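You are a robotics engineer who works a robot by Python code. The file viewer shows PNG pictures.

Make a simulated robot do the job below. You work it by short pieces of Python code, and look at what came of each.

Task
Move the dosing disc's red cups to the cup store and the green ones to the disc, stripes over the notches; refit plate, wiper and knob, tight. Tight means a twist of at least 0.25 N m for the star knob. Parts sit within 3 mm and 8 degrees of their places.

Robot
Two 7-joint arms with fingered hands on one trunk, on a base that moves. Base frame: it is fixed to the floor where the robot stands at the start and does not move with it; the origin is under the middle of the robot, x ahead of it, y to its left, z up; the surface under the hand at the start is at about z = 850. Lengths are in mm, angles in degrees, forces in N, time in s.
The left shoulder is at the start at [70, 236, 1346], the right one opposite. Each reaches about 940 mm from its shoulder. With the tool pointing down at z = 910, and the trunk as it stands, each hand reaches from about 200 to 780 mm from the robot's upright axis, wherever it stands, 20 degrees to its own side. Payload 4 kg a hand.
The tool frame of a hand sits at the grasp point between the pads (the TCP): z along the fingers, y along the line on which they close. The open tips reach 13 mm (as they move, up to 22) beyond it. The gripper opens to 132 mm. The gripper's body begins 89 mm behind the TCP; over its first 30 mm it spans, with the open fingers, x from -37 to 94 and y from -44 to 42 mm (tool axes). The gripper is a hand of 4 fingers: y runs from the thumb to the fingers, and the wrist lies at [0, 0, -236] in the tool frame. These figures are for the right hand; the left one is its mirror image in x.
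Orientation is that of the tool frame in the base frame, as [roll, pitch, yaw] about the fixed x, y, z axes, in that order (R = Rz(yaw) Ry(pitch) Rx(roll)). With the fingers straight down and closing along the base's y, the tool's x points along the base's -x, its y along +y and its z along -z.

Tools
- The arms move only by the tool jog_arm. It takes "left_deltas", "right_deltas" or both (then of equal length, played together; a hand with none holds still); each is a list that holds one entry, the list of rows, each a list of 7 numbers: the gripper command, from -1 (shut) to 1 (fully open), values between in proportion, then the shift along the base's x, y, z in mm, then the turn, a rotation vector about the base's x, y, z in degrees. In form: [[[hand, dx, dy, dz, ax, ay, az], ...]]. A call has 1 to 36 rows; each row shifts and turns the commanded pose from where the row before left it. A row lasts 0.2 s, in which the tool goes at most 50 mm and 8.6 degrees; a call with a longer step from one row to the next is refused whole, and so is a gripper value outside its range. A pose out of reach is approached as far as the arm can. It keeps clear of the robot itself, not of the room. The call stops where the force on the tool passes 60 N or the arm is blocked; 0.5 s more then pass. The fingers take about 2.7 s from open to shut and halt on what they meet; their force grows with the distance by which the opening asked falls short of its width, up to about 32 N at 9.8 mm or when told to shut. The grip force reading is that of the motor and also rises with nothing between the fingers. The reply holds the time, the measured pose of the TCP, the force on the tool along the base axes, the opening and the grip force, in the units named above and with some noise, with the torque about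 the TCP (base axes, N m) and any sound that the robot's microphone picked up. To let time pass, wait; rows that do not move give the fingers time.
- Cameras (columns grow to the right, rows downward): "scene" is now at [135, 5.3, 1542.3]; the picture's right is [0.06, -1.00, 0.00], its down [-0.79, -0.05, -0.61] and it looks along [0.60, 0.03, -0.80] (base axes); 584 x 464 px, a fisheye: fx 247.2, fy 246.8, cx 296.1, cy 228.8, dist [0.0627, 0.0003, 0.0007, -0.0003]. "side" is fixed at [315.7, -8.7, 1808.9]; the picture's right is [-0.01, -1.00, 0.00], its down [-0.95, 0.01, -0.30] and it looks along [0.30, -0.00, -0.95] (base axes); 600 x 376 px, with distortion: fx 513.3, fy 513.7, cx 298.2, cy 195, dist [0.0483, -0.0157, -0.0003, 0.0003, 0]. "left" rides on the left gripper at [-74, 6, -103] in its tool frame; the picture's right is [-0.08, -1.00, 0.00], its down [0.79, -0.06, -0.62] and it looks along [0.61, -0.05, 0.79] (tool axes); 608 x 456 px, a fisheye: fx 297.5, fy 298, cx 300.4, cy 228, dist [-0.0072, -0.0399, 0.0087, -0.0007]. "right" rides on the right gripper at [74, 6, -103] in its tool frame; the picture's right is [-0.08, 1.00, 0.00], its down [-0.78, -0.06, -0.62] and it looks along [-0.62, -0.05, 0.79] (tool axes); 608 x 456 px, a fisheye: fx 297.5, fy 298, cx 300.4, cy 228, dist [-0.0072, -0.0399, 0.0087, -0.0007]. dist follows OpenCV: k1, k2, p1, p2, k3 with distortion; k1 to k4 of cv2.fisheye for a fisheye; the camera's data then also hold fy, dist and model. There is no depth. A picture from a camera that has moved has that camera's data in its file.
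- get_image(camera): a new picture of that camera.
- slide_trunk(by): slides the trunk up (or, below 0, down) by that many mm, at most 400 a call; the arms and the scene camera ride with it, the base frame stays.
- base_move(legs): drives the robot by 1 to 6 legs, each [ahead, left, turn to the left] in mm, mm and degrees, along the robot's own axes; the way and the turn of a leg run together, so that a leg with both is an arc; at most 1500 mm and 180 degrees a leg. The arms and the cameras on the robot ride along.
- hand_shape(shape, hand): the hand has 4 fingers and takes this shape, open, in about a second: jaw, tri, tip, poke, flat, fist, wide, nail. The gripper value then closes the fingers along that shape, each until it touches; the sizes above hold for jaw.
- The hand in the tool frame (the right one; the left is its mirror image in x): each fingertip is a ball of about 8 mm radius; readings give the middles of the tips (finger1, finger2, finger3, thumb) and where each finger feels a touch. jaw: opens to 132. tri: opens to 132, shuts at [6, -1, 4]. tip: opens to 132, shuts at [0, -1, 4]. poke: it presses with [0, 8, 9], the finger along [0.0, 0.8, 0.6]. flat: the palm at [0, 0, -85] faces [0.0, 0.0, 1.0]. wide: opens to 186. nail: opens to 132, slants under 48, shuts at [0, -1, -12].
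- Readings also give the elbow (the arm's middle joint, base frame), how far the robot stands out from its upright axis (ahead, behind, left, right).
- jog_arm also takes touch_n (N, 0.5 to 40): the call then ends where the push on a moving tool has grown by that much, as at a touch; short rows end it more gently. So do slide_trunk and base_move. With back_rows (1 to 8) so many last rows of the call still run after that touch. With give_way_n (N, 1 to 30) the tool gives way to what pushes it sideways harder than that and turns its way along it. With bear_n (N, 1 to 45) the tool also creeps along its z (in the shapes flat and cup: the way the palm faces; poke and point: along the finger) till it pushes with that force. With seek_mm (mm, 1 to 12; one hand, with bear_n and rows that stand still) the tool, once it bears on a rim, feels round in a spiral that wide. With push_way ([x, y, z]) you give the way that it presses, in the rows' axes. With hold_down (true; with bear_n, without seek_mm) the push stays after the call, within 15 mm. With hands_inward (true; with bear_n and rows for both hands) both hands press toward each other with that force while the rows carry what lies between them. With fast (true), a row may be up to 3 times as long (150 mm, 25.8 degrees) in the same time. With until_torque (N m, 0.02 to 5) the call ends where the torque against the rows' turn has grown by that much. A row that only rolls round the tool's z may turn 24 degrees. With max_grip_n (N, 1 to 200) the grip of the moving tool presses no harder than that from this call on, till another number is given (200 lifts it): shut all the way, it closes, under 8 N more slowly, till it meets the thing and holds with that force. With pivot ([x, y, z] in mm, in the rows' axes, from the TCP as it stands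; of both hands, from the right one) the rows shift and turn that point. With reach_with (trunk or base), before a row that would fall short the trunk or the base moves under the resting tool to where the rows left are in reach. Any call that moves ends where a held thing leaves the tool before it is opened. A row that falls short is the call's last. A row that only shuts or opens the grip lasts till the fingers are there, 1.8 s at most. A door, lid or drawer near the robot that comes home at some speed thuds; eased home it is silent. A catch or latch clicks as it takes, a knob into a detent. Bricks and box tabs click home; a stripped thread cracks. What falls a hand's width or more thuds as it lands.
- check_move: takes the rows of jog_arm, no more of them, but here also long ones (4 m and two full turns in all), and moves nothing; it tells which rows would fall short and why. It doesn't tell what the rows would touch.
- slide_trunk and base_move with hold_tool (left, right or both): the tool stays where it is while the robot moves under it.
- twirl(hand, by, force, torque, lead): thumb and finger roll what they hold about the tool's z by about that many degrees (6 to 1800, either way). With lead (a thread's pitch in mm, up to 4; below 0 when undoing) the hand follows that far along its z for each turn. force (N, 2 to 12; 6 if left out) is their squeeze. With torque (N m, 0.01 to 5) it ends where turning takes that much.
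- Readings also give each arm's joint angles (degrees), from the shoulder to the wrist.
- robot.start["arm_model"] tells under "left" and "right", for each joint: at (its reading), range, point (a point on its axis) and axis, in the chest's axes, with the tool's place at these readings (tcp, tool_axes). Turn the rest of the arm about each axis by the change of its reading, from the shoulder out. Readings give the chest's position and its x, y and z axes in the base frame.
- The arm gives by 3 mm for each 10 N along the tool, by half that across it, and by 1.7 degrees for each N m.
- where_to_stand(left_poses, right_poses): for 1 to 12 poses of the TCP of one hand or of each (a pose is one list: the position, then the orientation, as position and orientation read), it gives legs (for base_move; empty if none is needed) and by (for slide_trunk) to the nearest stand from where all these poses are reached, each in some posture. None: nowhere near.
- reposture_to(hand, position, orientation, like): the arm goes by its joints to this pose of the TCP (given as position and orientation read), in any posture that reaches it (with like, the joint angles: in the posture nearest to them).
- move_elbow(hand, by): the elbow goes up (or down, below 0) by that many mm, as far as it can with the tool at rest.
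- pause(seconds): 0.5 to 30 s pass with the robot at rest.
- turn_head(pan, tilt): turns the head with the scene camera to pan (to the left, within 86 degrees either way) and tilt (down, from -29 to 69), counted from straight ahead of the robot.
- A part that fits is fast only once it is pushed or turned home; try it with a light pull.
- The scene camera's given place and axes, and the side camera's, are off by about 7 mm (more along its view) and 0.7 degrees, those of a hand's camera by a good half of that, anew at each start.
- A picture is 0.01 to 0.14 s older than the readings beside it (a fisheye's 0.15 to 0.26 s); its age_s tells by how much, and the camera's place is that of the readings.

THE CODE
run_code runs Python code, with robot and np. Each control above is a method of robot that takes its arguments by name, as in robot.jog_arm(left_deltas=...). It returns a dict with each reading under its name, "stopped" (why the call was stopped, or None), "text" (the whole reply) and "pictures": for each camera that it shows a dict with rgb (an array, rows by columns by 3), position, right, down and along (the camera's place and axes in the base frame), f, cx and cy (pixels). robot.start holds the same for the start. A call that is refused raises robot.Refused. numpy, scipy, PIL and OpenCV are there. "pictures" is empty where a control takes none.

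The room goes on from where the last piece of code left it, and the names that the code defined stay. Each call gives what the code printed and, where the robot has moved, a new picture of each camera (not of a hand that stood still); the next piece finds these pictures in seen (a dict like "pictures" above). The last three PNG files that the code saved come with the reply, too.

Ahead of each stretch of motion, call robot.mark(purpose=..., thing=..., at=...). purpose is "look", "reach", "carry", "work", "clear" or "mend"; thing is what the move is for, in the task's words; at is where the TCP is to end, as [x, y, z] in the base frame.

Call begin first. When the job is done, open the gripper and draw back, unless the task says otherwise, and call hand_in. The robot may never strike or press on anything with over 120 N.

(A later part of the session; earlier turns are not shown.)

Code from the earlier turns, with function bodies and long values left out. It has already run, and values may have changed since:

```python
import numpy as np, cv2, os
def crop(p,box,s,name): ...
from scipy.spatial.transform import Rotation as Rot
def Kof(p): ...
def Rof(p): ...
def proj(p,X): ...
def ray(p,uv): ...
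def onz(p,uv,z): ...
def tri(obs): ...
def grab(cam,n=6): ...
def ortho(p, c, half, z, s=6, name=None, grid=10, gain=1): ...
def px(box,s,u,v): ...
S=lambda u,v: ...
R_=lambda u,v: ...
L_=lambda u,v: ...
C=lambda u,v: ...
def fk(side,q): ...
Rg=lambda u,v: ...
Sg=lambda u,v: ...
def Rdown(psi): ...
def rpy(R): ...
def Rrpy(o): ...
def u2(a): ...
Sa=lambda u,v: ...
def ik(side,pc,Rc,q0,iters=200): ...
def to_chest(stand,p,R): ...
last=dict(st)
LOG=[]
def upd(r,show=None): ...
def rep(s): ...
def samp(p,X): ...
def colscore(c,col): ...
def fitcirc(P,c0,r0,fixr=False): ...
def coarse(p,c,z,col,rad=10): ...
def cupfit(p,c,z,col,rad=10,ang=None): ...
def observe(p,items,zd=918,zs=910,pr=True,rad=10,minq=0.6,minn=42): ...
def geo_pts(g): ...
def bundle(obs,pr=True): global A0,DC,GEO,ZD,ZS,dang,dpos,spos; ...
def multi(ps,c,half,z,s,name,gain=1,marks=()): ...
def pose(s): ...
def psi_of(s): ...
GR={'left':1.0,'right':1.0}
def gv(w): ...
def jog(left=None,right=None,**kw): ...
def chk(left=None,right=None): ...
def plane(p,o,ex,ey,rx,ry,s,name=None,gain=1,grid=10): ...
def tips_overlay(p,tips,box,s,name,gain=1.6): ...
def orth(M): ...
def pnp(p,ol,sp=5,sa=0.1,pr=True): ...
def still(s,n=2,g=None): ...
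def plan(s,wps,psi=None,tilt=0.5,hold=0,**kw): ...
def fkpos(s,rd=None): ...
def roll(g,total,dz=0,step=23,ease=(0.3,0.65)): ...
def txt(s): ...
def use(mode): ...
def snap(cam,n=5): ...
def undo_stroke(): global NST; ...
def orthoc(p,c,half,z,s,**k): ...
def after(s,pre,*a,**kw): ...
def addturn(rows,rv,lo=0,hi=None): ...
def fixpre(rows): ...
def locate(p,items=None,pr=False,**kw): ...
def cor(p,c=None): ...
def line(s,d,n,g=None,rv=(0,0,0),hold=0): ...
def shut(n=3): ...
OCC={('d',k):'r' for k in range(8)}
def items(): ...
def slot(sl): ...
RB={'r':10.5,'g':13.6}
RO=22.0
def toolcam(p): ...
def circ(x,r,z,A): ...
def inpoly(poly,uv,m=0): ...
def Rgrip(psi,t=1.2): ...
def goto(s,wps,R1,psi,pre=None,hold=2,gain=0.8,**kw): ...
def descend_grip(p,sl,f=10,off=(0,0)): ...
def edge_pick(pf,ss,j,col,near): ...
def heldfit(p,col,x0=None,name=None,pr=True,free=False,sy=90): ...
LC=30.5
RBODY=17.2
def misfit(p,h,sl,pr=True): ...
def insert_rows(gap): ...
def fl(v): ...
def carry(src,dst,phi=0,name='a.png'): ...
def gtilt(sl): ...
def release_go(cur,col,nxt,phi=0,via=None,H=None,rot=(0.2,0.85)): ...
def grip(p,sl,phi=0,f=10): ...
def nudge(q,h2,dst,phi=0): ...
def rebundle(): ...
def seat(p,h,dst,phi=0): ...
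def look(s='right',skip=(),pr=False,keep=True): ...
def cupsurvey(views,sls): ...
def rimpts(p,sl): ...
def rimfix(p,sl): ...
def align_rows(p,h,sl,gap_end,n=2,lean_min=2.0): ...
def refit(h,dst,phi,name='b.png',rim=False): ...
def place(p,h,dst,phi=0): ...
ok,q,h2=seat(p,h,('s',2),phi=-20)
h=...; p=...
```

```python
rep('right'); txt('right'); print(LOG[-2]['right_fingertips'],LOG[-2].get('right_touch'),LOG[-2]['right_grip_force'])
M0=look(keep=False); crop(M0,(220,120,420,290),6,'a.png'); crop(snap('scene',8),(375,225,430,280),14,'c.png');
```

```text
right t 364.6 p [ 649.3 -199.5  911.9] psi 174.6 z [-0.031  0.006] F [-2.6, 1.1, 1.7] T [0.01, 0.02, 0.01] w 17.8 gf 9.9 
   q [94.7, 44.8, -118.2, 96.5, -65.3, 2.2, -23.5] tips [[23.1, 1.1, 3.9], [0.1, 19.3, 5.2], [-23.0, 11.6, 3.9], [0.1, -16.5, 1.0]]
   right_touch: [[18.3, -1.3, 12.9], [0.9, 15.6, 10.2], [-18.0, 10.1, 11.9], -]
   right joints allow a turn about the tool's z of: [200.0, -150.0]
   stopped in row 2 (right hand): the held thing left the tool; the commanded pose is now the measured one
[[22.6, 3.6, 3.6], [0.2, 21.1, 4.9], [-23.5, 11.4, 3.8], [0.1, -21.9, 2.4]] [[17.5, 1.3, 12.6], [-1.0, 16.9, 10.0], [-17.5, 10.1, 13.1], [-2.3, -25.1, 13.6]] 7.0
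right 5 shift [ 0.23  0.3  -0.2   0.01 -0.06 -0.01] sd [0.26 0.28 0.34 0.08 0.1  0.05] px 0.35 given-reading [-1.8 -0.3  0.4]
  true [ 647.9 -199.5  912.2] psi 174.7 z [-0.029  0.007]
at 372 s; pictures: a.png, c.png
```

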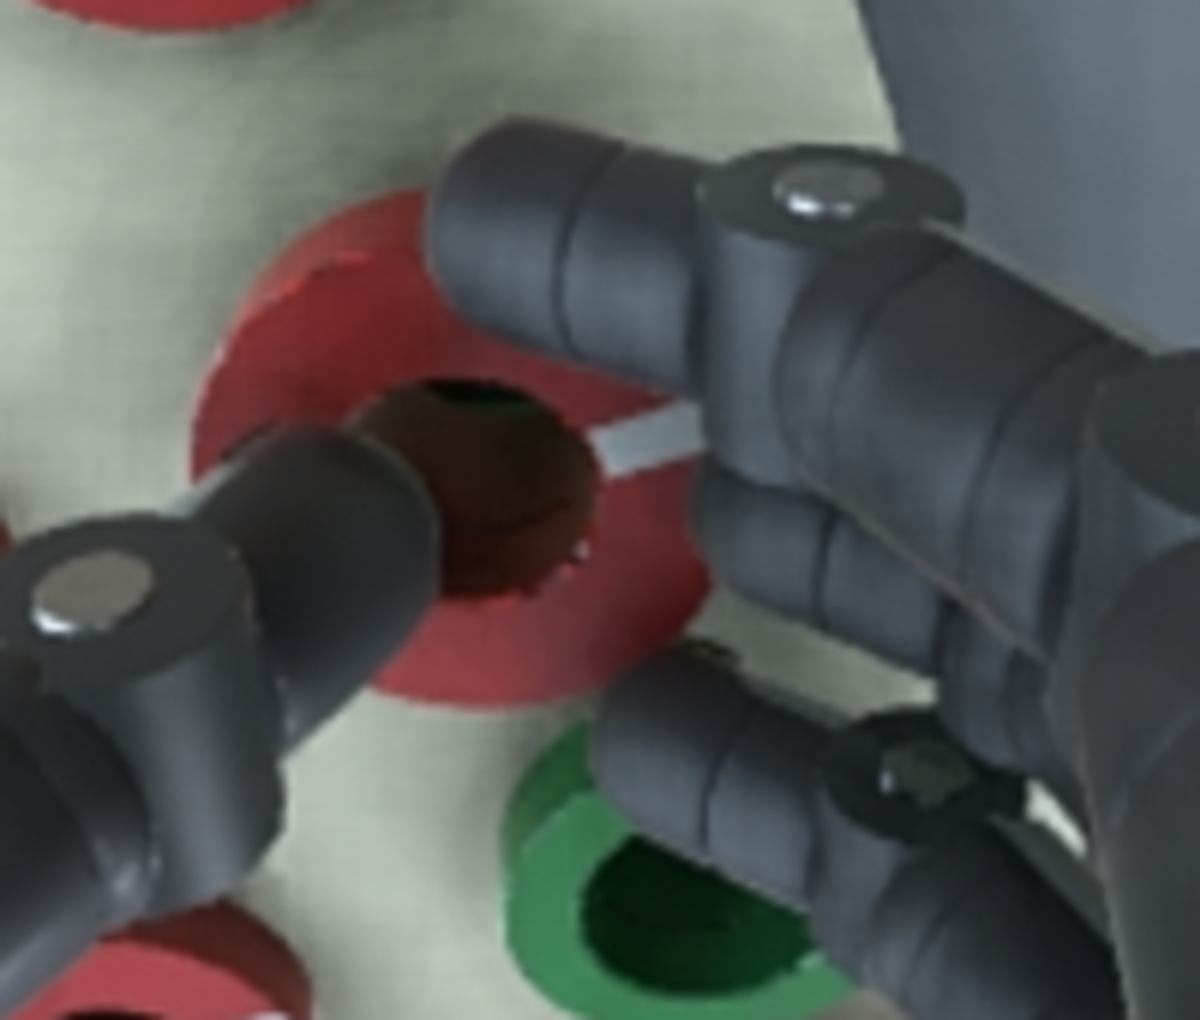

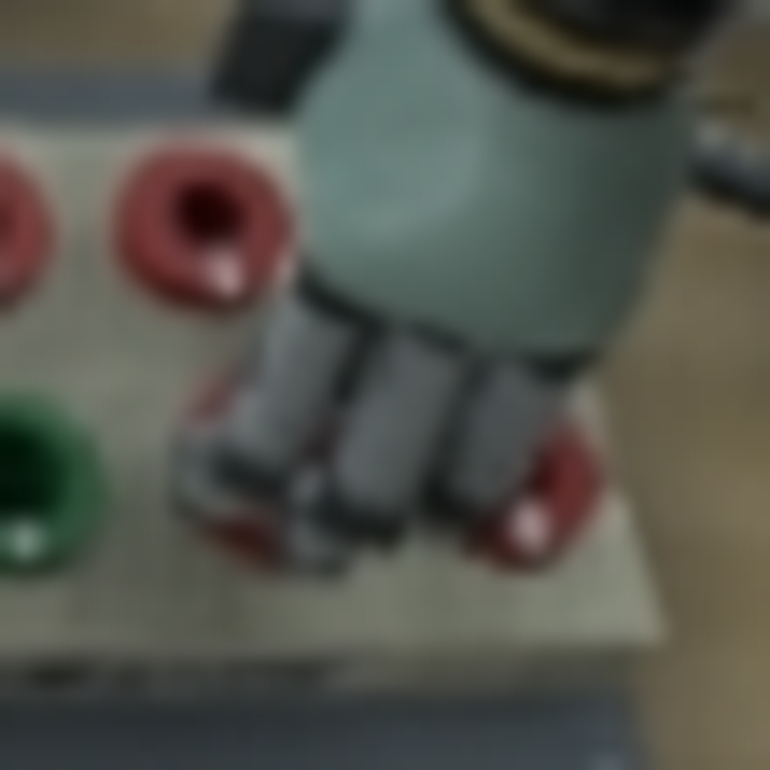

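```python
robot.mark(purpose='mend',thing='red cup, tipped in its store pocket',at=fl(pose('right')[0]))
g=gv(52); jog(right=[[g,0,0,0,0,0,0]]+still('right',2,g)); rep('right'); txt('right')
M1=look(keep=False); c,z,a=slot(('s',2))
xs=M1['Rtrue'].T@(np.r_[c,z]-M1['true']); print(xs)
multi([M1],c,35,z,10,'a.png',gain=1.2,marks=[(*c,10.5,22)])
observe(M1,[('s',2,'r')],ZD,ZS,rad=6); observe(snap('side',8),items()+[('s',2,'r')],ZD,ZS,rad=6);
```

```text
right t 373.8 p [ 649.6 -198.6  912.4] psi 174.6 z [-0.026  0.006] F [-0.7, -0.4, -0.3] T [0.02, 0.01, 0.02] w 51.6 gf 0.1 
   q [94.8, 44.8, -118.2, 96.5, -65.3, 2.0, -23.6] tips [[23.2, 33.7, 4.6], [-0.8, 33.2, 4.8], [-23.1, 33.3, 4.8], [-0.3, -34.6, 3.9]]
   right_mean force: [-0.63, -0.02, 0.29]
   right joints allow a turn about the tool's z of: [200.0, -150.0]
right 6 shift [ 0.42 -0.86 -0.29  0.03 -0.02  0.05] sd [0.25 0.23 0.33 0.09 0.09 0.05] px 0.26 given-reading [-0.7 -0.6  0.1]
  true [ 649.3 -200.   912.3] psi 174.7 z [-0.026  0.007]
[-3.16938227 -1.78084388 23.64147265]
right s 2 [ 653.9 -191.1] [3.2 5.7] r 11.3 e 0.18 n 67 da -3.0 q 0.74
side d 0 [679.7 137.4] [-0.4 -0. ] r 13.4 e 0.20 n 66 da 0.7 q 0.84
side d 1 [630.7 168.9] [-0.3  0.1] r 13.6 e 0.20 n 66 da -0.5 q 0.84
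side d 2 [573.8 156.4] [-0.3 -0. ] r 13.7 e 0.15 n 66 da -1.1 q 0.86
side d 3 [543.2 107.2] [ 0.6 -0.1] r 13.6 e 0.16 n 66 da 1.9 q 0.87
side d 4 [555.4  50.2] [ 0.3 -0.2] r 13.5 e 0.14 n 67 da -0.4 q 0.86
side d 5 [603.9  18.7] [-0.4 -0.2] r 13.6 e 0.16 n 67 da 1.0 q 0.85
side d 6 [661.5  31.4] [0.3 0. ] r 13.4 e 0.18 n 67 da 0.7 q 0.85
side s 0 [624.1 -75.3] [-0.1  0.4] r 10.0 e 0.10 n 65 da 1.3 q 0.86
side s 1 [ 637.6 -136.2] [0.1 0.1] r 13.5 e 0.10 n 66 da 0.9 q 0.83
side s 4 [692.4 -60.2] [-0.2  0.5] r 9.9 e 0.13 n 65 da 1.2 q 0.86
side s 5 [ 706.  -121.5] [ 0.2 -0.2] r 10.0 e 0.15 n 65 da 1.5 q 0.86
at 374 s; pictures: scene, right, side, a.png
```

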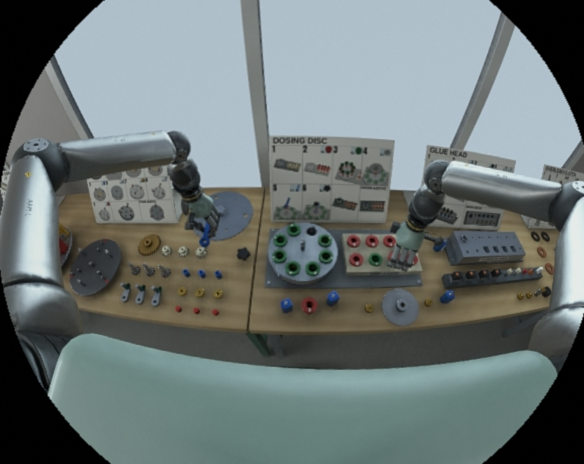

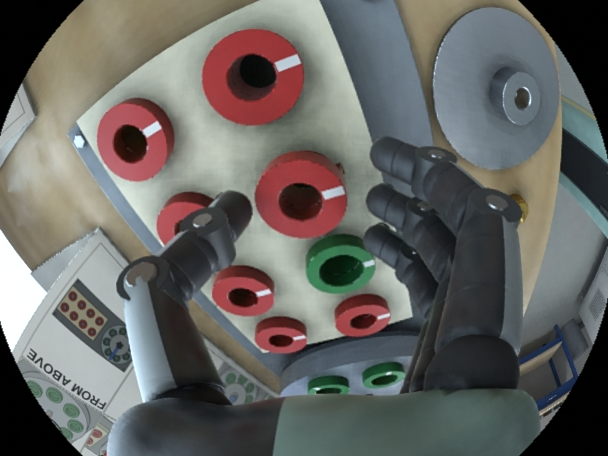

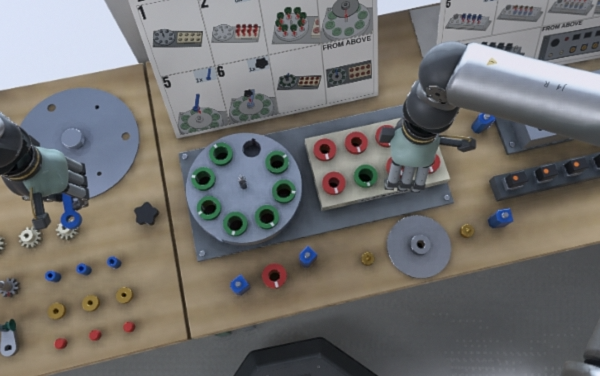

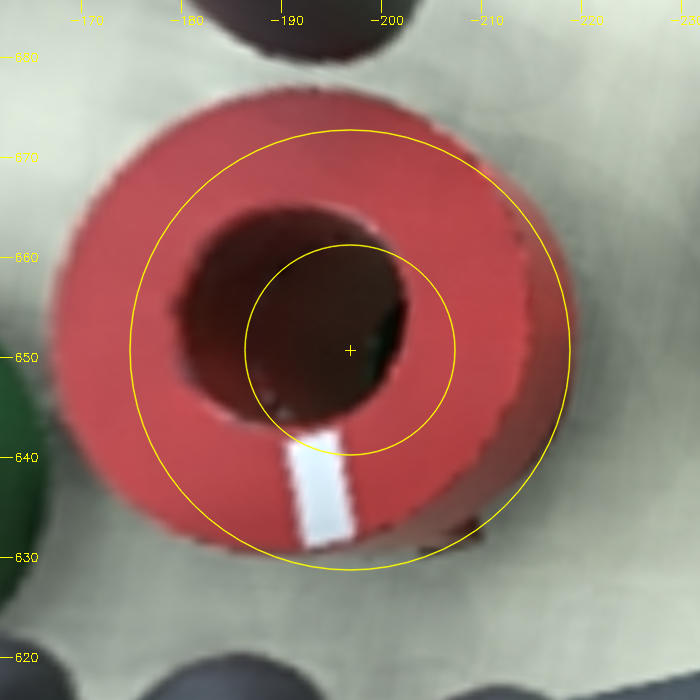

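```python
hm=heldfit(M1,'r',x0=[-2,-4,12.5,-4,0],name='a.png',sy=72); hm['yaw']-=0.8; misfit(M1,hm,('s',2)); print(M1['true']+M1['Rtrue']@hm['top'],c,z)
crop(M1,(250,140,370,250),10,'b.png');
```

```text
held top [-3.  -3.9 13.9] tilt [-4.4  0.4] bottom [-2.8 -1.6 44.3] stripe 71.9 n [89 40  8  1 10] res 0.22 
  to go xy [0.74 0.22] gap -10.7 turn -1.4 lean [-0.4 -5.9]
[ 653.12401197 -197.25314754  898.2930801 ] [ 650.73573002 -196.82313049] 888.6343903649766
at 374 s; pictures: a.png, b.png
```

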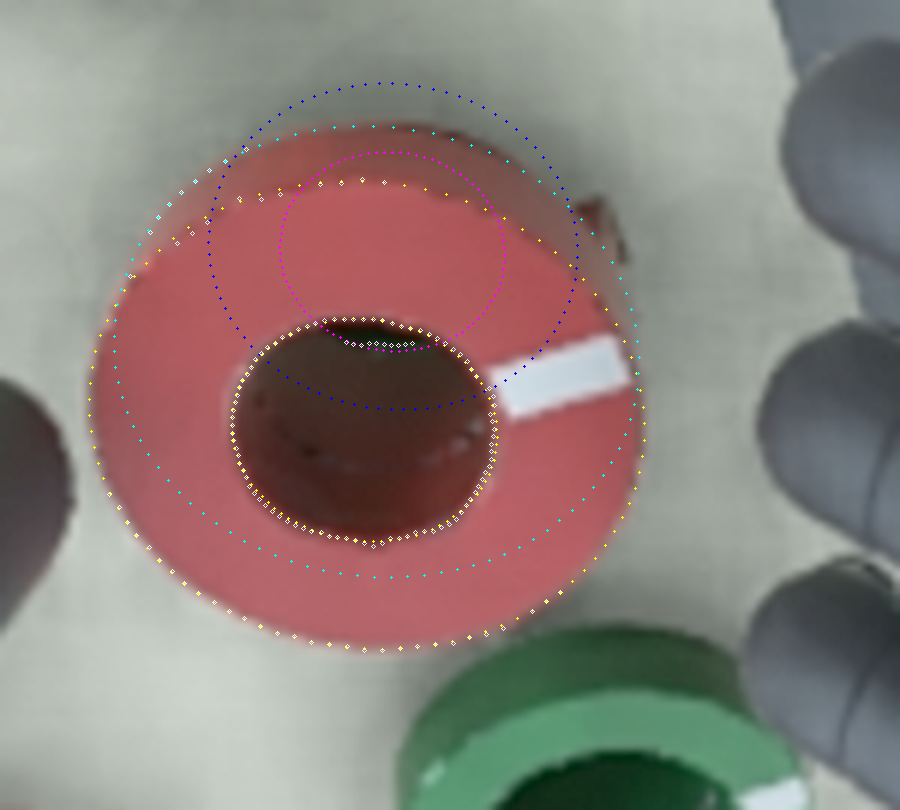

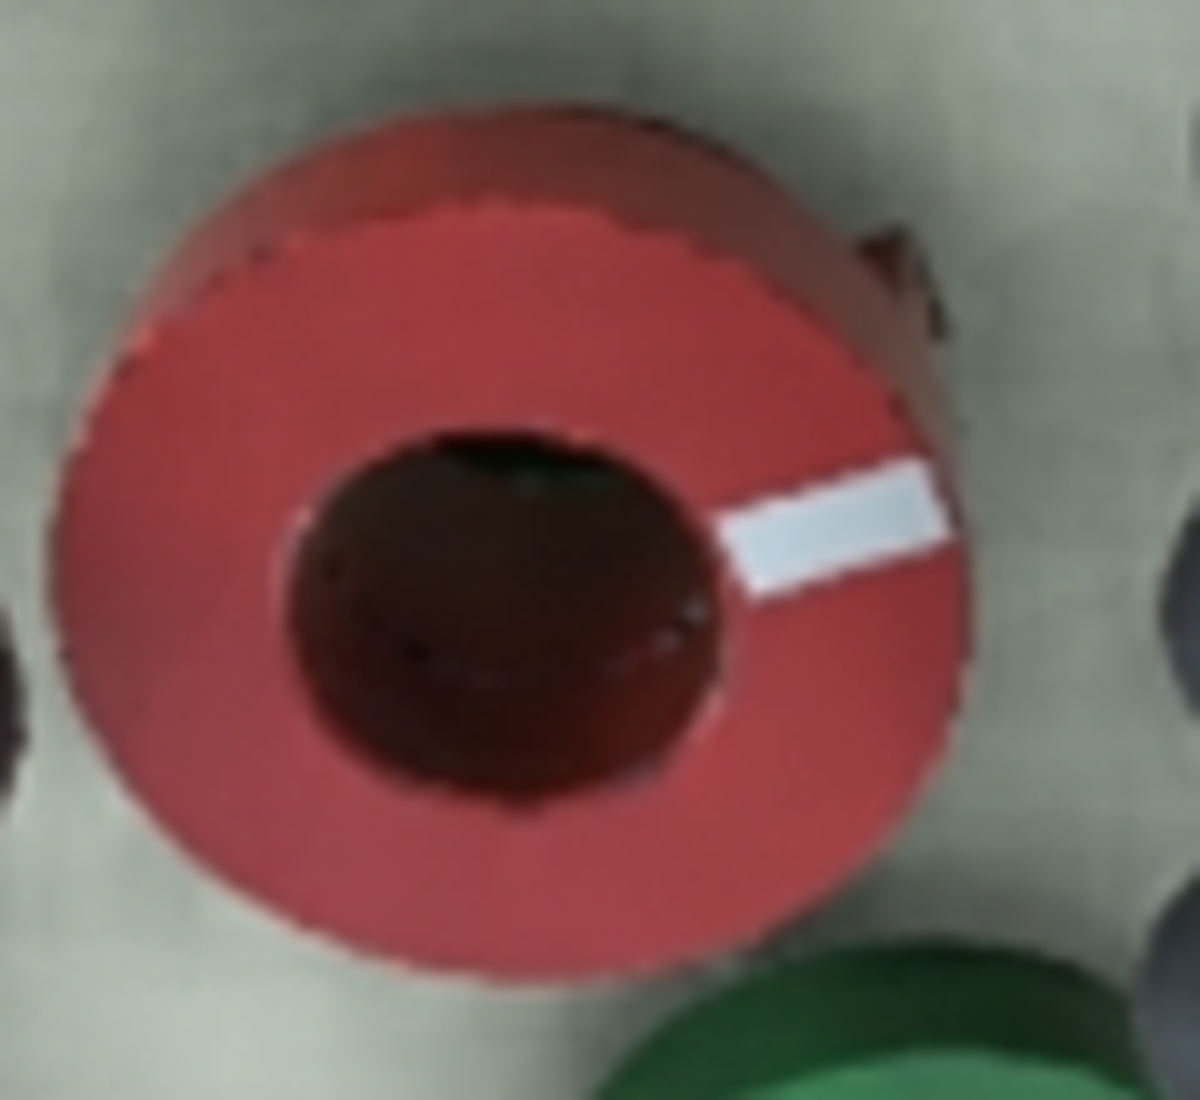

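```python
top=M1['true']+M1['Rtrue']@hm['top']; up=-(M1['Rtrue']@hm['R'][:,2])
rv=np.degrees(np.cross(-M1['Rtrue'][:,2],up)); tgt=top+5.0*up; print(rv,tgt-M1['true'])
robot.mark(purpose='mend',thing='red cup, wedged in its store pocket',at=fl(tgt))
r=jog(right=line('right',tgt-M1['true'],3,rv=rv),touch_n=3)
jog(right=shut(7),max_grip_n=10); rep('right'); txt('right')
M2=look(keep=False); hm2=heldfit(M2,'r',x0=[0,0,5.5,0,0],name='a.png',sy=72); hm2['yaw']-=0.8; hm2['col']='r'; misfit(M2,hm2,('s',2));
```

```text
[-0.01262918  4.41012599  0.03204033] [ 4.35986533  2.69743159 -9.03223078]
right t 377.4 p [ 652.5 -196.6  901.9] psi 174.5 z [-0.102  0.008] F [-1.9, -0.2, 0.4] T [-0.02, -0.01, -0.03] w 30.6 gf 9.6 
   q [93.2, 41.4, -118.3, 89.7, -66.5, 7.6, -26.4] tips [[22.8, 11.6, 5.7], [0.5, 26.5, 4.6], [-23.2, 15.4, 4.9], [0.4, -29.8, 3.2]]
   right_mean force: [-1.05, 0.01, 0.27]
   right_touch: [[18.3, 9.9, 6.2], [-1.8, 19.5, 5.2], [-17.7, 12.2, 4.5], [1.7, -21.7, 2.4]]
   right joints allow a turn about the tool's z of: [200.0, -150.0]
right 5 shift [ 0.64 -0.15  0.91 -0.04 -0.06  0.04] sd [0.24 0.26 0.31 0.08 0.1  0.05] px 0.32 given-reading [-0.4 -1.1  0.2]
  true [ 652.8 -197.9  903. ] psi 174.6 z [-0.102  0.007]
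  held top [-0.6 -0.5  5.2] tilt [2.1 0.5] bottom [-0.4 -1.6 35.7] stripe 72.5 n [86 39 12  1 13] res 0.26 
  to go xy [-0.05  0.6 ] gap -11.3 turn -0.6 lean [ 0.3 -3.8]
at 377 s; pictures: scene, right, side, a.png
```

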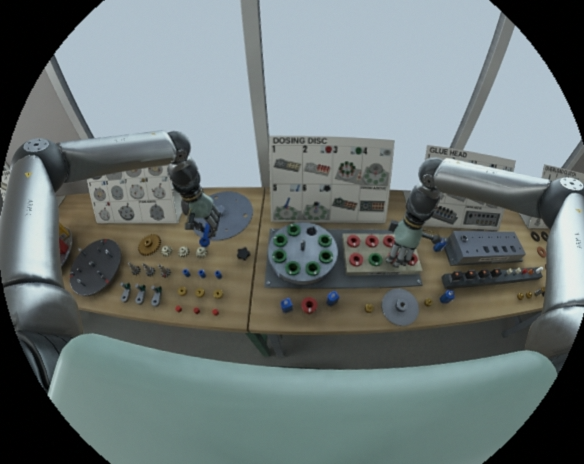

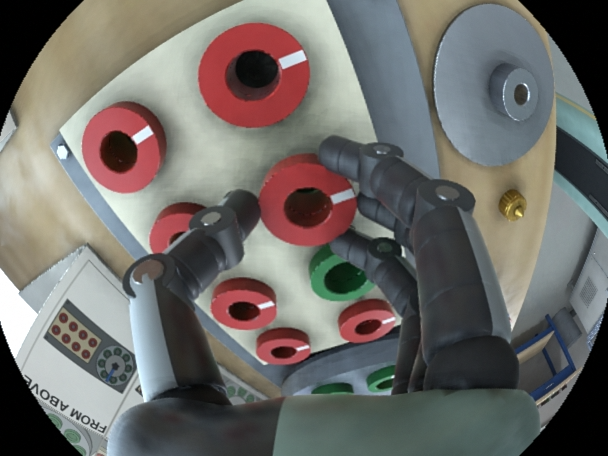

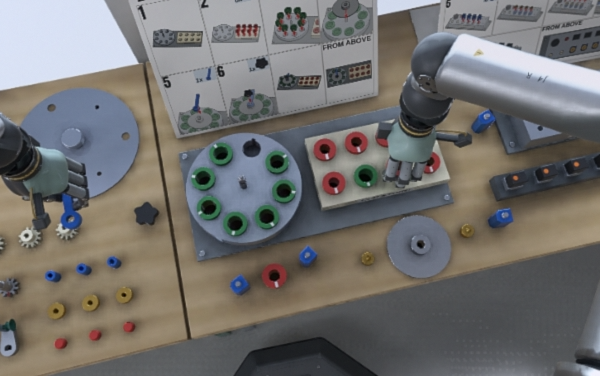

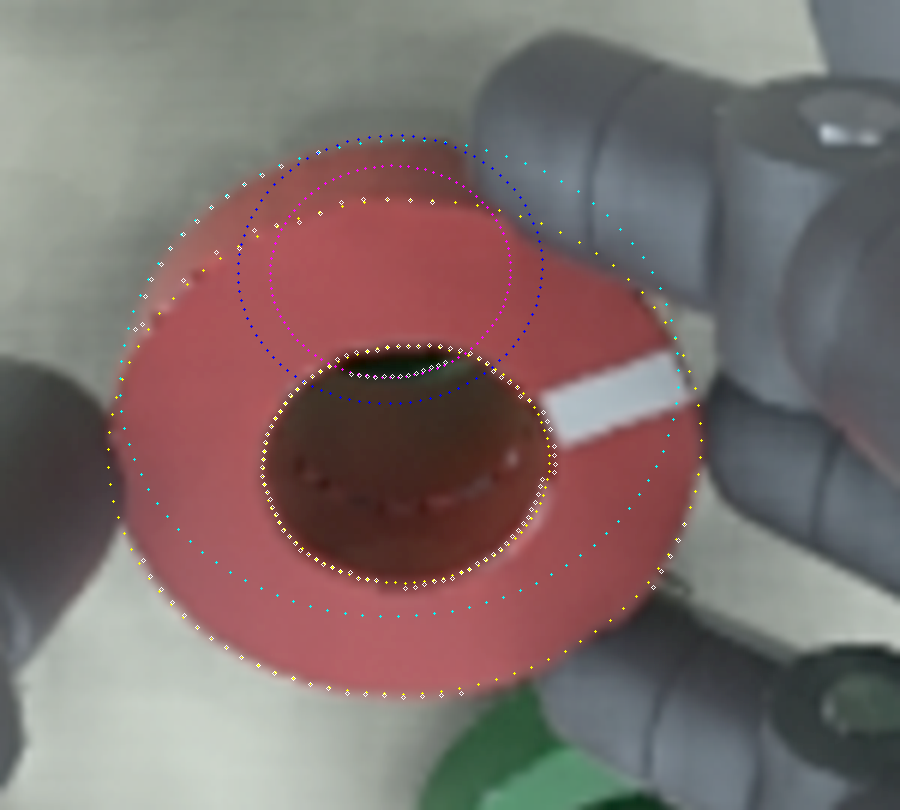

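```python
dxy,gap,da,tv=misfit(M2,hm2,('s',2),pr=False); rv=np.r_[tv[:2]*1.05,0]
v=M2['Rtrue']@hm2['bot']; sh=v-Rot.from_rotvec(np.radians(rv)).as_matrix()@v
rows=line('right',np.r_[dxy*0.7,0]+sh,3,rv=rv)+[[-1,0,0,-2,0,0,0]]*6
jog(right=rows,touch_n=5); rep('right'); txt('right')
q,h2,m=refit(hm2,('s',2),-18)
```

```text
STOPPED: stopped in row 9 (right hand): the force on the tool changed by as much as was asked; the commanded pose now lies on the row's line, as far along as the tool got
right t 379.8 p [ 651.4 -196.7  895. ] psi 174.5 z [-0.036  0.01 ] F [-0.2, -0.9, 0.7] T [-0.04, 0.04, 0.01] w 29.7 gf 9.5 
   q [92.5, 43.7, -118.1, 93.9, -63.9, 2.0, -24.6] tips [[22.8, 11.6, 5.7], [0.5, 26.5, 4.6], [-23.2, 14.8, 4.9], [0.0, -29.1, 2.7]]
   right_touch: [[17.9, 9.7, 6.6], [-0.4, 20.0, 4.9], [-18.3, 12.2, 4.5], [1.1, -22.1, 3.1]]
   right joints allow a turn about the tool's z of: [200.0, -150.0]
   stopped in row 9 (right hand): the force on the tool changed by as much as was asked; the commanded pose now lies on the row's line, as far along as the tool got
right 6 shift [ 0.49 -0.62 -0.22  0.01 -0.02  0.06] sd [0.22 0.21 0.31 0.08 0.09 0.05] px 0.3 given-reading [-0.6 -0.3  0.3]
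  true [ 651.3 -197.6  895.1] psi 174.6 z [-0.035  0.011]
  held top [-0.9 -0.2  4.6] tilt [0.1 0.3] bottom [-0.7 -0.3 35.1] stripe 71.8 n [83 48  8  0  9] res 0.22 
  to go xy [ 0.29 -0.23] gap -18.6 turn -1.3 lean [-0.3 -1.9]
at 380 s; pictures: scene, right, side, b.png
```

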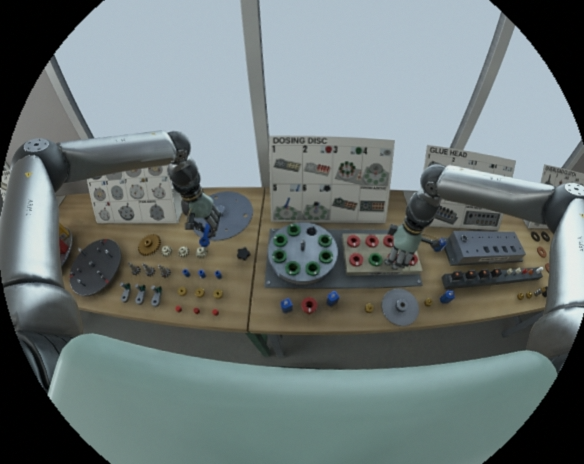

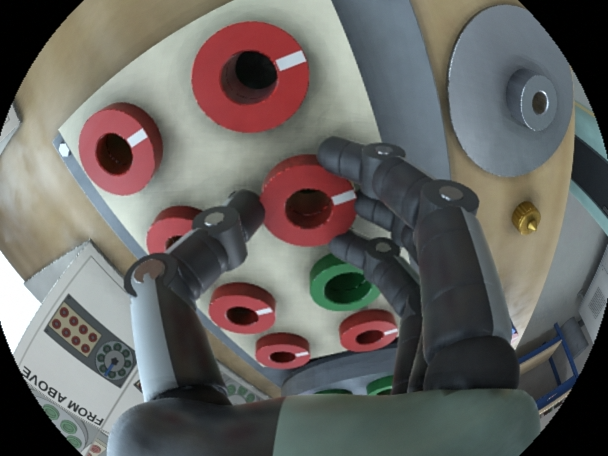

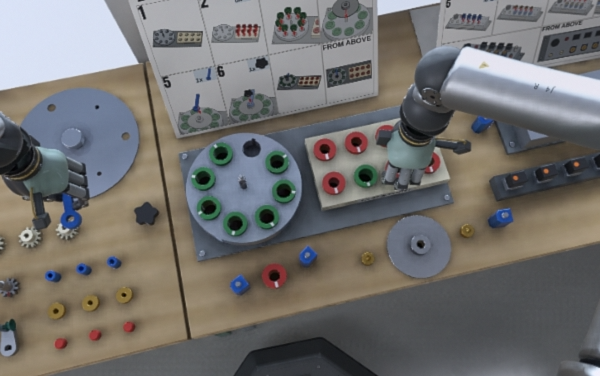

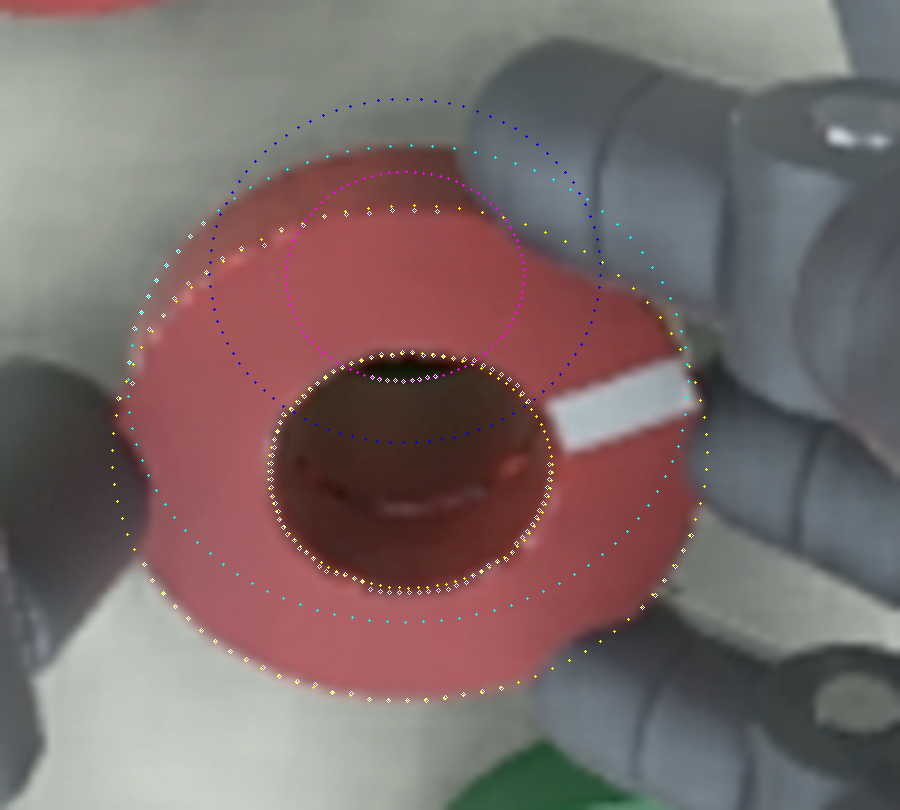

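```python
robot.mark(purpose='clear',thing='red cup',at=fl(pose('right')[0]))
g=gv(52); jog(right=[[g,0,0,0,0,0,0]]+still('right',1,g))
M3=look(keep=False); hm3=heldfit(M3,'r',x0=[-0.9,-0.2,6.4,1,0],name='a.png',sy=72); hm3['yaw']-=0.8; m=misfit(M3,hm3,('s',2))
```

```text
right 6 shift [ 0.51 -0.39 -0.14 -0.   -0.01  0.08] sd [0.22 0.21 0.31 0.08 0.09 0.05] px 0.33 given-reading [-0.7 -0.3 -0.3]
  true [ 650.1 -196.7  895.3] psi 174.7 z [-0.036  0.012]
  held top [-0.4 -1.   7. ] tilt [2.3 0.5] bottom [-0.2 -2.3 37.5] stripe 74.4 n [85 49  9  0 11] res 0.13 
  to go xy [-0.3  -0.55] gap -20.9 turn 1.3 lean [-0.   0.2]
at 381 s; pictures: scene, right, side, a.png
```

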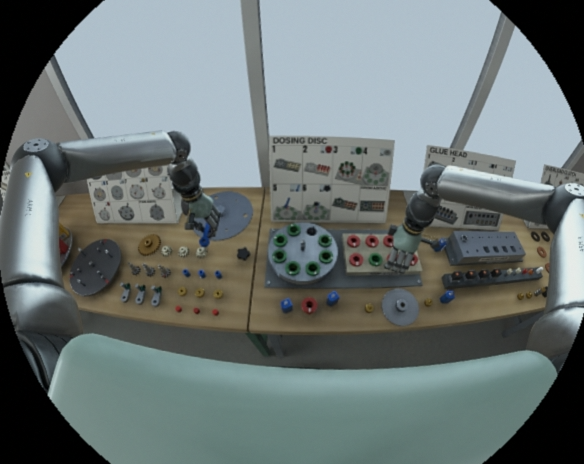

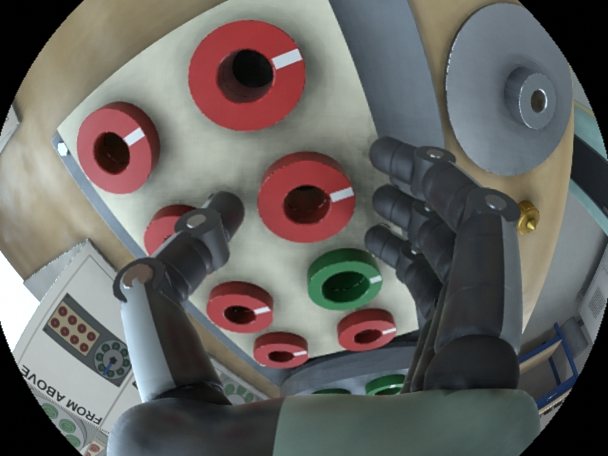

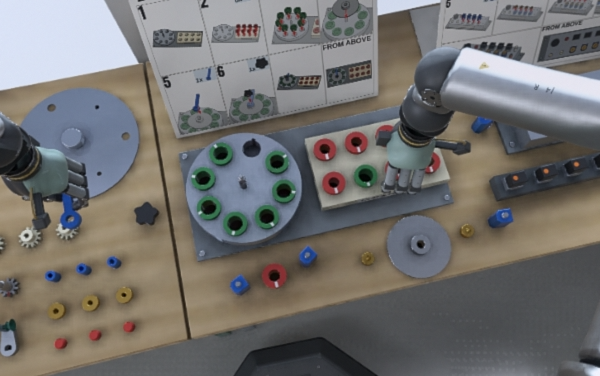

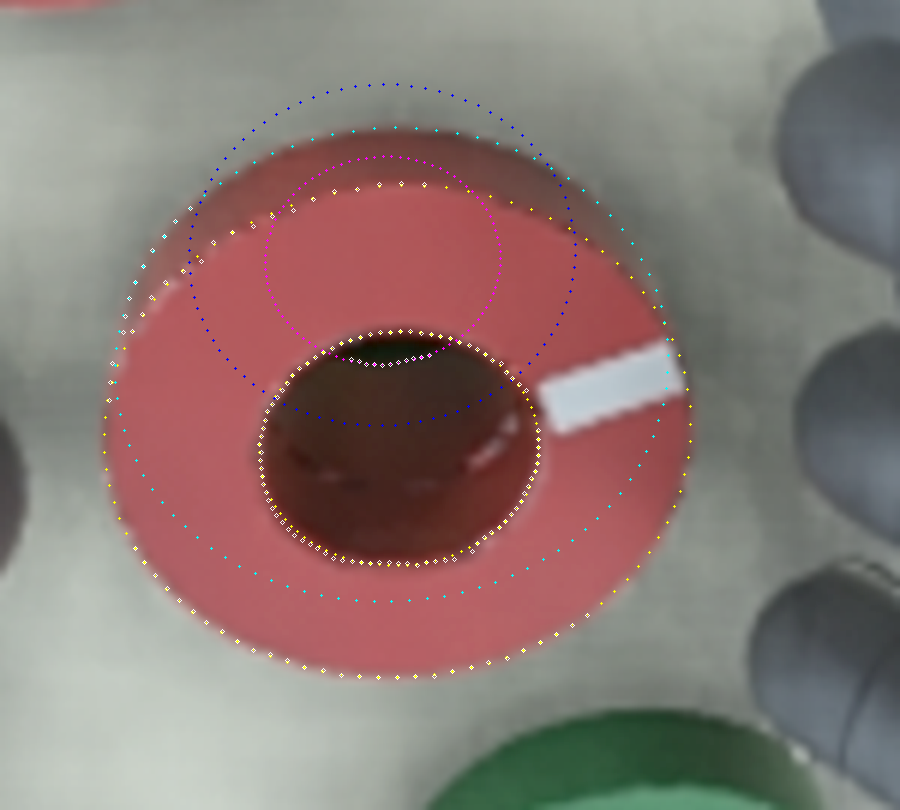

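```python
def grip(p,sl,phi=0,f=10):
    c,z,a=slot(sl); g=GR['right']; d=np.r_[c,z+12]-p['true']
    assert np.linalg.norm(d[:2])<6 and 5<-d[2]<30, d
    rv=Rot.from_matrix(Rgrip(a+phi,gtilt(sl))@p['Rtrue'].T).as_rotvec(degrees=True)
    if np.linalg.norm(rv[:2])<0.5: rv[:2]=0
    if abs(rv[2])<1: rv[2]=0
    r=jog(right=line('right',d,3,rv=rv*0.9)+[[g,0,0,-2,0,0,0]]*5,touch_n=2)
    q=look(keep=False); z1=q['true'][2]-z; e=c-q['true'][:2]; print('  grip height %.1f'%z1,'off',e.round(1)); assert z1<9.5
    if np.linalg.norm(e)<1.2: e=e*0
    up=max(6.4-z1,0); pre=[[g,float(e[0]),float(e[1]),float(up),0,0,0]] if (up>0.5 or e.any()) else []
    jog(right=pre+shut(7),max_grip_n=f); T=last['right_fingertips']; print('  w',last['right_width'],'gf',last['right_grip_force'],'tips y',[t[1] for t in T],'touch',last.get('right_touch'))
    assert last['right_grip_force']>5 and T[1][1]-T[3][1]<60.5 and min(T[0][1],T[2][1])<22
OCC[('s',2)]='r'; nxt=('s',1); c,z,a=slot(nxt); p0=pose('right')[0]
robot.mark(purpose='reach',thing='green cup',at=fl([*c,z+7]))
jog(right=goto('right',[[*p0[:2],z+38],[*c,z+38],[*c,z+27]],Rgrip(a-20),a-20,vmax=30,blend=18,gain=1.0)); rep('right')
p=look(); grip(p,nxt,phi=-20); p,h=carry(('s',1),('d',7),phi=-20)
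```

```text
right t 383.1 p [ 635.6 -136.1  915.5] psi 172.5 z [-0.016 -0.001] F [0.1, 0.4, -0.2] T [-0.02, 0.01, -0.01] w 52.6 gf 0.0 
   q [92.6, 37.9, -114.1, 97.9, -67.7, -0.3, -13.1] tips [[22.4, 34.4, 4.7], [-0.4, 34.4, 5.3], [-22.9, 33.8, 4.2], [0.2, -36.2, 4.2]]
right 7 shift [ 0.78 -0.6  -0.38 -0.   -0.03 -0.02] sd [0.24 0.21 0.22 0.07 0.09 0.05] px 0.29 given-reading [-0.4 -0.2  0.1]
  true [ 636.  -136.9  915.2] psi 172.5 z [-0.015 -0.001]
STOPPED: stopped in row 8 (right hand): the force on the tool changed by as much as was asked; the commanded pose now lies on the row's line, as far along as the tool got
right 7 shift [ 0.54  0.38 -0.09  0.02 -0.03 -0.03] sd [0.19 0.17 0.19 0.06 0.08 0.04] px 0.35 given-reading [-1.2 -0.3  0.7]
  true [ 640.  -135.8  894.3] psi 172.5 z [-0.015 -0.   ]
  grip height 5.7 off [-2.6 -0.5]
  w 29.7 gf 7.3 tips y [11.3, 26.1, 14.5, -29.8] touch [[17.9, 8.4, 5.5], [-0.8, 19.2, 4.6], [-17.7, 11.9, 5.1], [0.9, -23.1, 4.5]]
  rows 29 spindle distance 76
right t 394.7 p [693.5  80.9 940.3] psi 329.8 z [ 0.013 -0.012] F [0.6, 0.3, 0.1] T [0.0, -0.01, 0.03] w 29.8 gf 7.3 
   q [101.9, -3.8, -133.8, 67.0, -52.3, 26.1, -154.4] tips [[23.1, 11.4, 7.6], [0.4, 26.1, 4.8], [-23.0, 15.1, 4.2], [-0.4, -29.8, 3.2]]
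right 4 shift [-0.75 -0.32 -0.62  0.02  0.    0.03] sd [0.24 0.26 0.34 0.08 0.09 0.06] px 0.03 given-reading [-0.9 -0.6 -0.4]
  true [691.9  80.  939.2] psi 329.9 z [ 0.013 -0.012]
  held top [-1.2 -1.3  7.2] tilt [ 0.3 -2. ] bottom [-2.2 -1.5 37.7] stripe 72.4 n [59 19  9 11 30] res 0.15 
  to go xy [2.7  2.15] gap 6.9 turn 1.6 lean [ 2.3 -0.6]
at 395 s; pictures: scene, right, side, a.png
```

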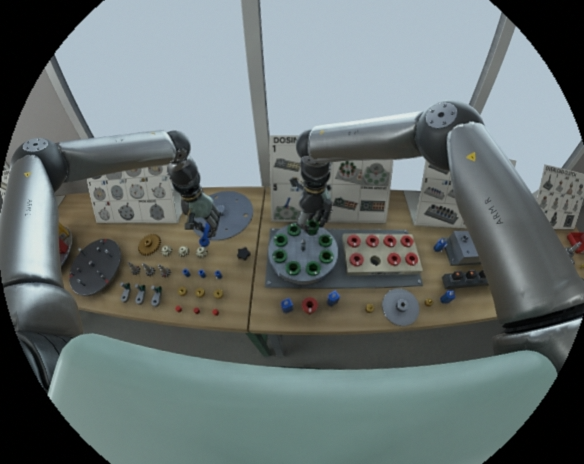

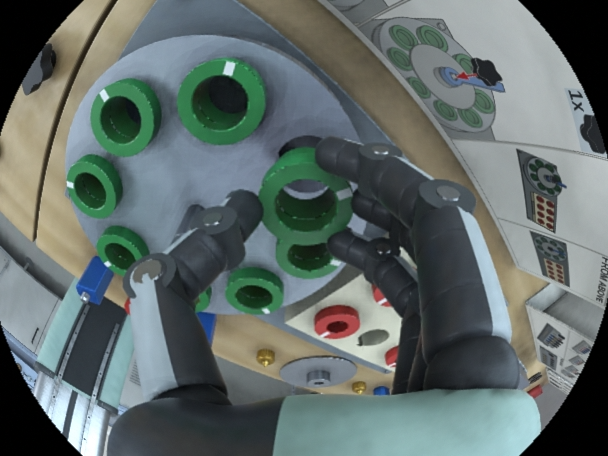

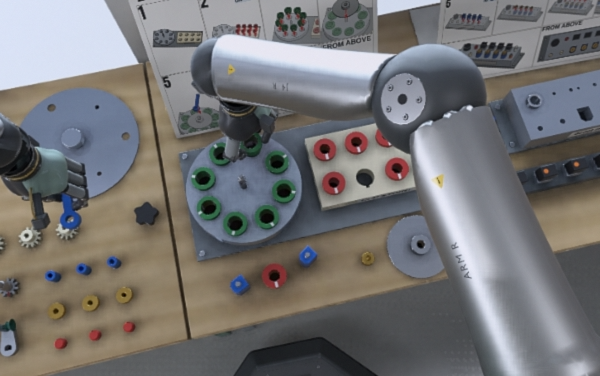

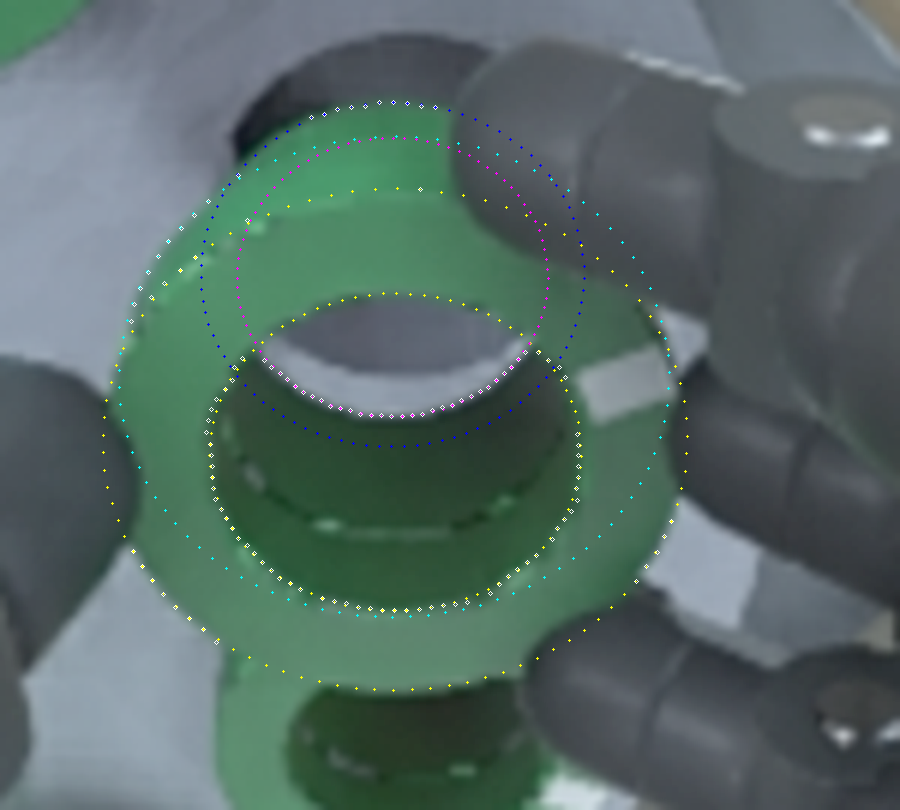

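```python
import inspect
print(OCC)
print(h)
print(p['true'])
rep('right')
```

```text
{('d', 0): 'g', ('d', 1): 'g', ('d', 2): 'g', ('d', 3): 'g', ('d', 4): 'g', ('d', 5): 'g', ('d', 6): 'g', ('d', 7): None, ('s', 0): 'r', ('s', 1): None, ('s', 2): 'r', ('s', 3): 'r', ('s', 4): 'r', ('s', 5): 'r', ('s', 6): 'r', ('s', 7): 'r'}
{'x': array([-1.15641444, -1.34807531,  7.21087516,  0.33020918, -2.0462936 ]), 'top': array([-1.15641444, -1.34807531,  7.21087516]), 'R': array([[ 0.9993623 , -0.0001029 , -0.03570677],
       [-0.0001029 ,  0.99998339, -0.00576198],
       [ 0.03570677,  0.00576198,  0.9993457 ]]), 'bot': array([-2.24547096, -1.52381571, 37.69091897]), 'yaw': np.float64(71.59318467425433), 'n': array([59, 19,  9, 11, 30]), 'res': np.float64(0.14521451670934918), 'col': 'g'}
[691.90054201  79.96831143 939.23154196]
right t 394.7 p [693.5  80.9 940.3] psi 329.8 z [ 0.013 -0.012] F [0.6, 0.3, 0.1] T [0.0, -0.01, 0.03] w 29.8 gf 7.3 
   q [101.9, -3.8, -133.8, 67.0, -52.3, 26.1, -154.4] tips [[23.1, 11.4, 7.6], [0.4, 26.1, 4.8], [-23.0, 15.1, 4.2], [-0.4, -29.8, 3.2]]
at 395 s; pictures: none, as the robot has not moved
```

```python
ok,q,h2=seat(p,h,('d',7),phi=-20)
print(ok); rep('right')
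```

```text
rim 22 [ 0.42 -0.05]
  to go xy [3.11 2.1 ] gap 6.9 turn 1.6 lean [ 2.3 -0.6]
right 6 shift [ 0.25  0.    0.41 -0.05  0.04 -0.06] sd [0.23 0.28 0.33 0.09 0.09 0.06] px 0.3 given-reading [-1.1  0.1 -0.4]
  true [694.5  81.  935.6] psi 331.4 z [0.022 0.014]
  held top [-1.2 -1.3  7.2] tilt [ 0.5 -1.9] bottom [-2.2 -1.6 37.7] stripe 72.2 n [64 20  9 11 29] res 0.16 
  to go xy [-0.3   0.15] gap 3.3 turn -0.1 lean [ 0.7 -0. ]
STOPPED: stopped in row 9 (right hand): the force on the tool changed by as much as was asked; the commanded pose now lies on the row's line, as far along as the tool got
right 6 shift [-0.3   0.09 -0.36 -0.04  0.   -0.04] sd [0.18 0.22 0.29 0.08 0.08 0.06] px 0.31 given-reading [-1.1 -0.3 -0.6]
  true [694.2  81.1 911.1] psi 331.3 z [0.018 0.012]
  held top [-1.2 -1.2  6.5] tilt [ 0.6 -1.4] bottom [-1.9 -1.5 37. ] stripe 72.1 n [86 46  9  1 22] res 0.24 
  to go xy [ 0.01 -0.11] gap -20.6 turn -0.2 lean [ 0.2 -0.1]
  F [-0.6, -0.5, 0.4] SEATED
True
right t 398.1 p [695.7  81.4 912.1] psi 331.3 z [0.019 0.013] F [-0.6, -0.5, 0.4] T [-0.01, 0.04, 0.0] w 29.4 gf 7.8 
   q [98.8, -3.7, -134.8, 65.6, -49.2, 24.1, -155.8] tips [[23.2, 9.7, 6.8], [0.4, 26.1, 4.8], [-22.4, 13.8, 4.6], [-0.4, -29.8, 3.2]]
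at 398 s; pictures: scene, right, side, b.png
```

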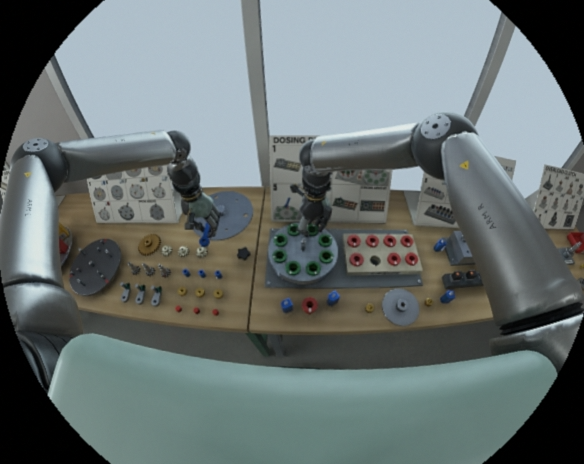

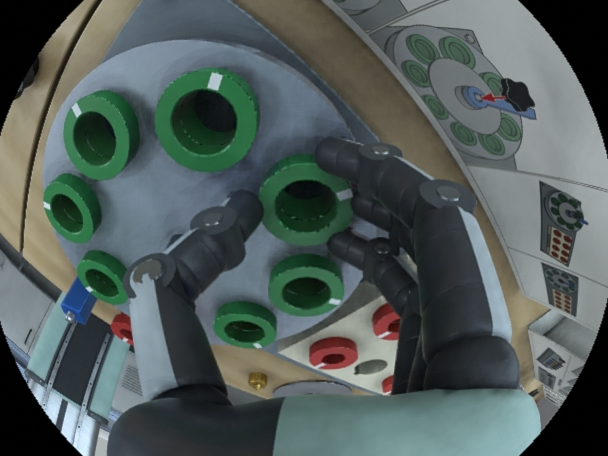

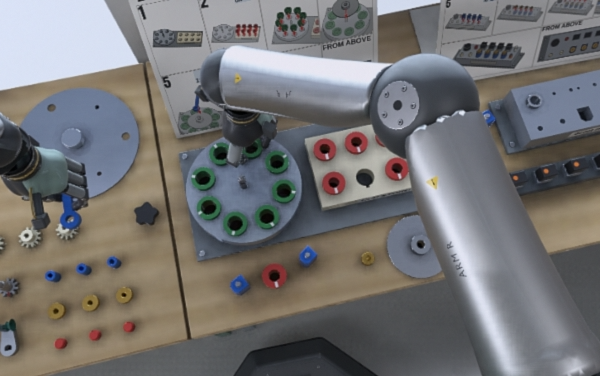

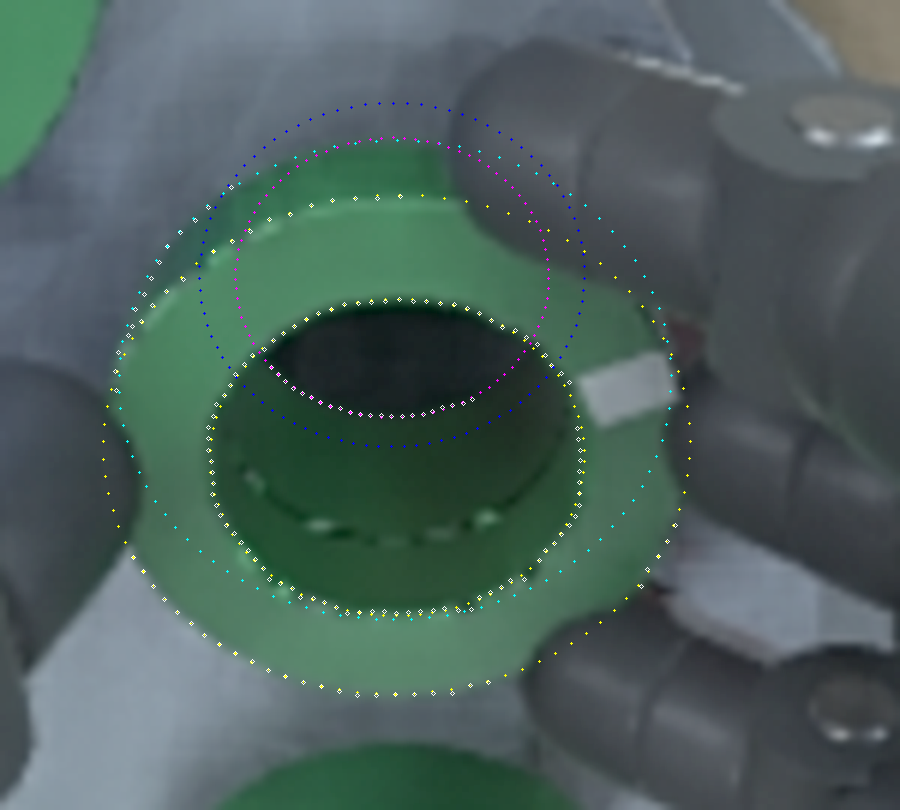

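```python
ps=snap('side'); pc=cor(ps)
for z in (878,879.5):
    f=cupfit(pc,np.array([454,33.]),z,'r',10,ang=193)
    print(z,{k:(np.round(v,2) if k!='uv' else None) for k,v in f.items()})
multi([ps],(454,33),70,879,5,'a.png',gain=1.3,marks=[(*f['c'],RO)])
print(RO,RB,RBODY,LC)
```

```text
878 {'c': array([452.08,  37.61]), 'r': np.float64(10.08), 'e': np.float64(0.18), 'n': np.int64(65), 'a': np.float64(194.3), 'q': np.float32(0.87), 'uv': None}
879.5 {'c': array([451.86,  37.54]), 'r': np.float64(10.07), 'e': np.float64(0.18), 'n': np.int64(65), 'a': np.float64(194.3), 'q': np.float32(0.87), 'uv': None}
22.0 {'r': 10.5, 'g': 13.95} 17.2 30.5
at 398 s; pictures: a.png
```

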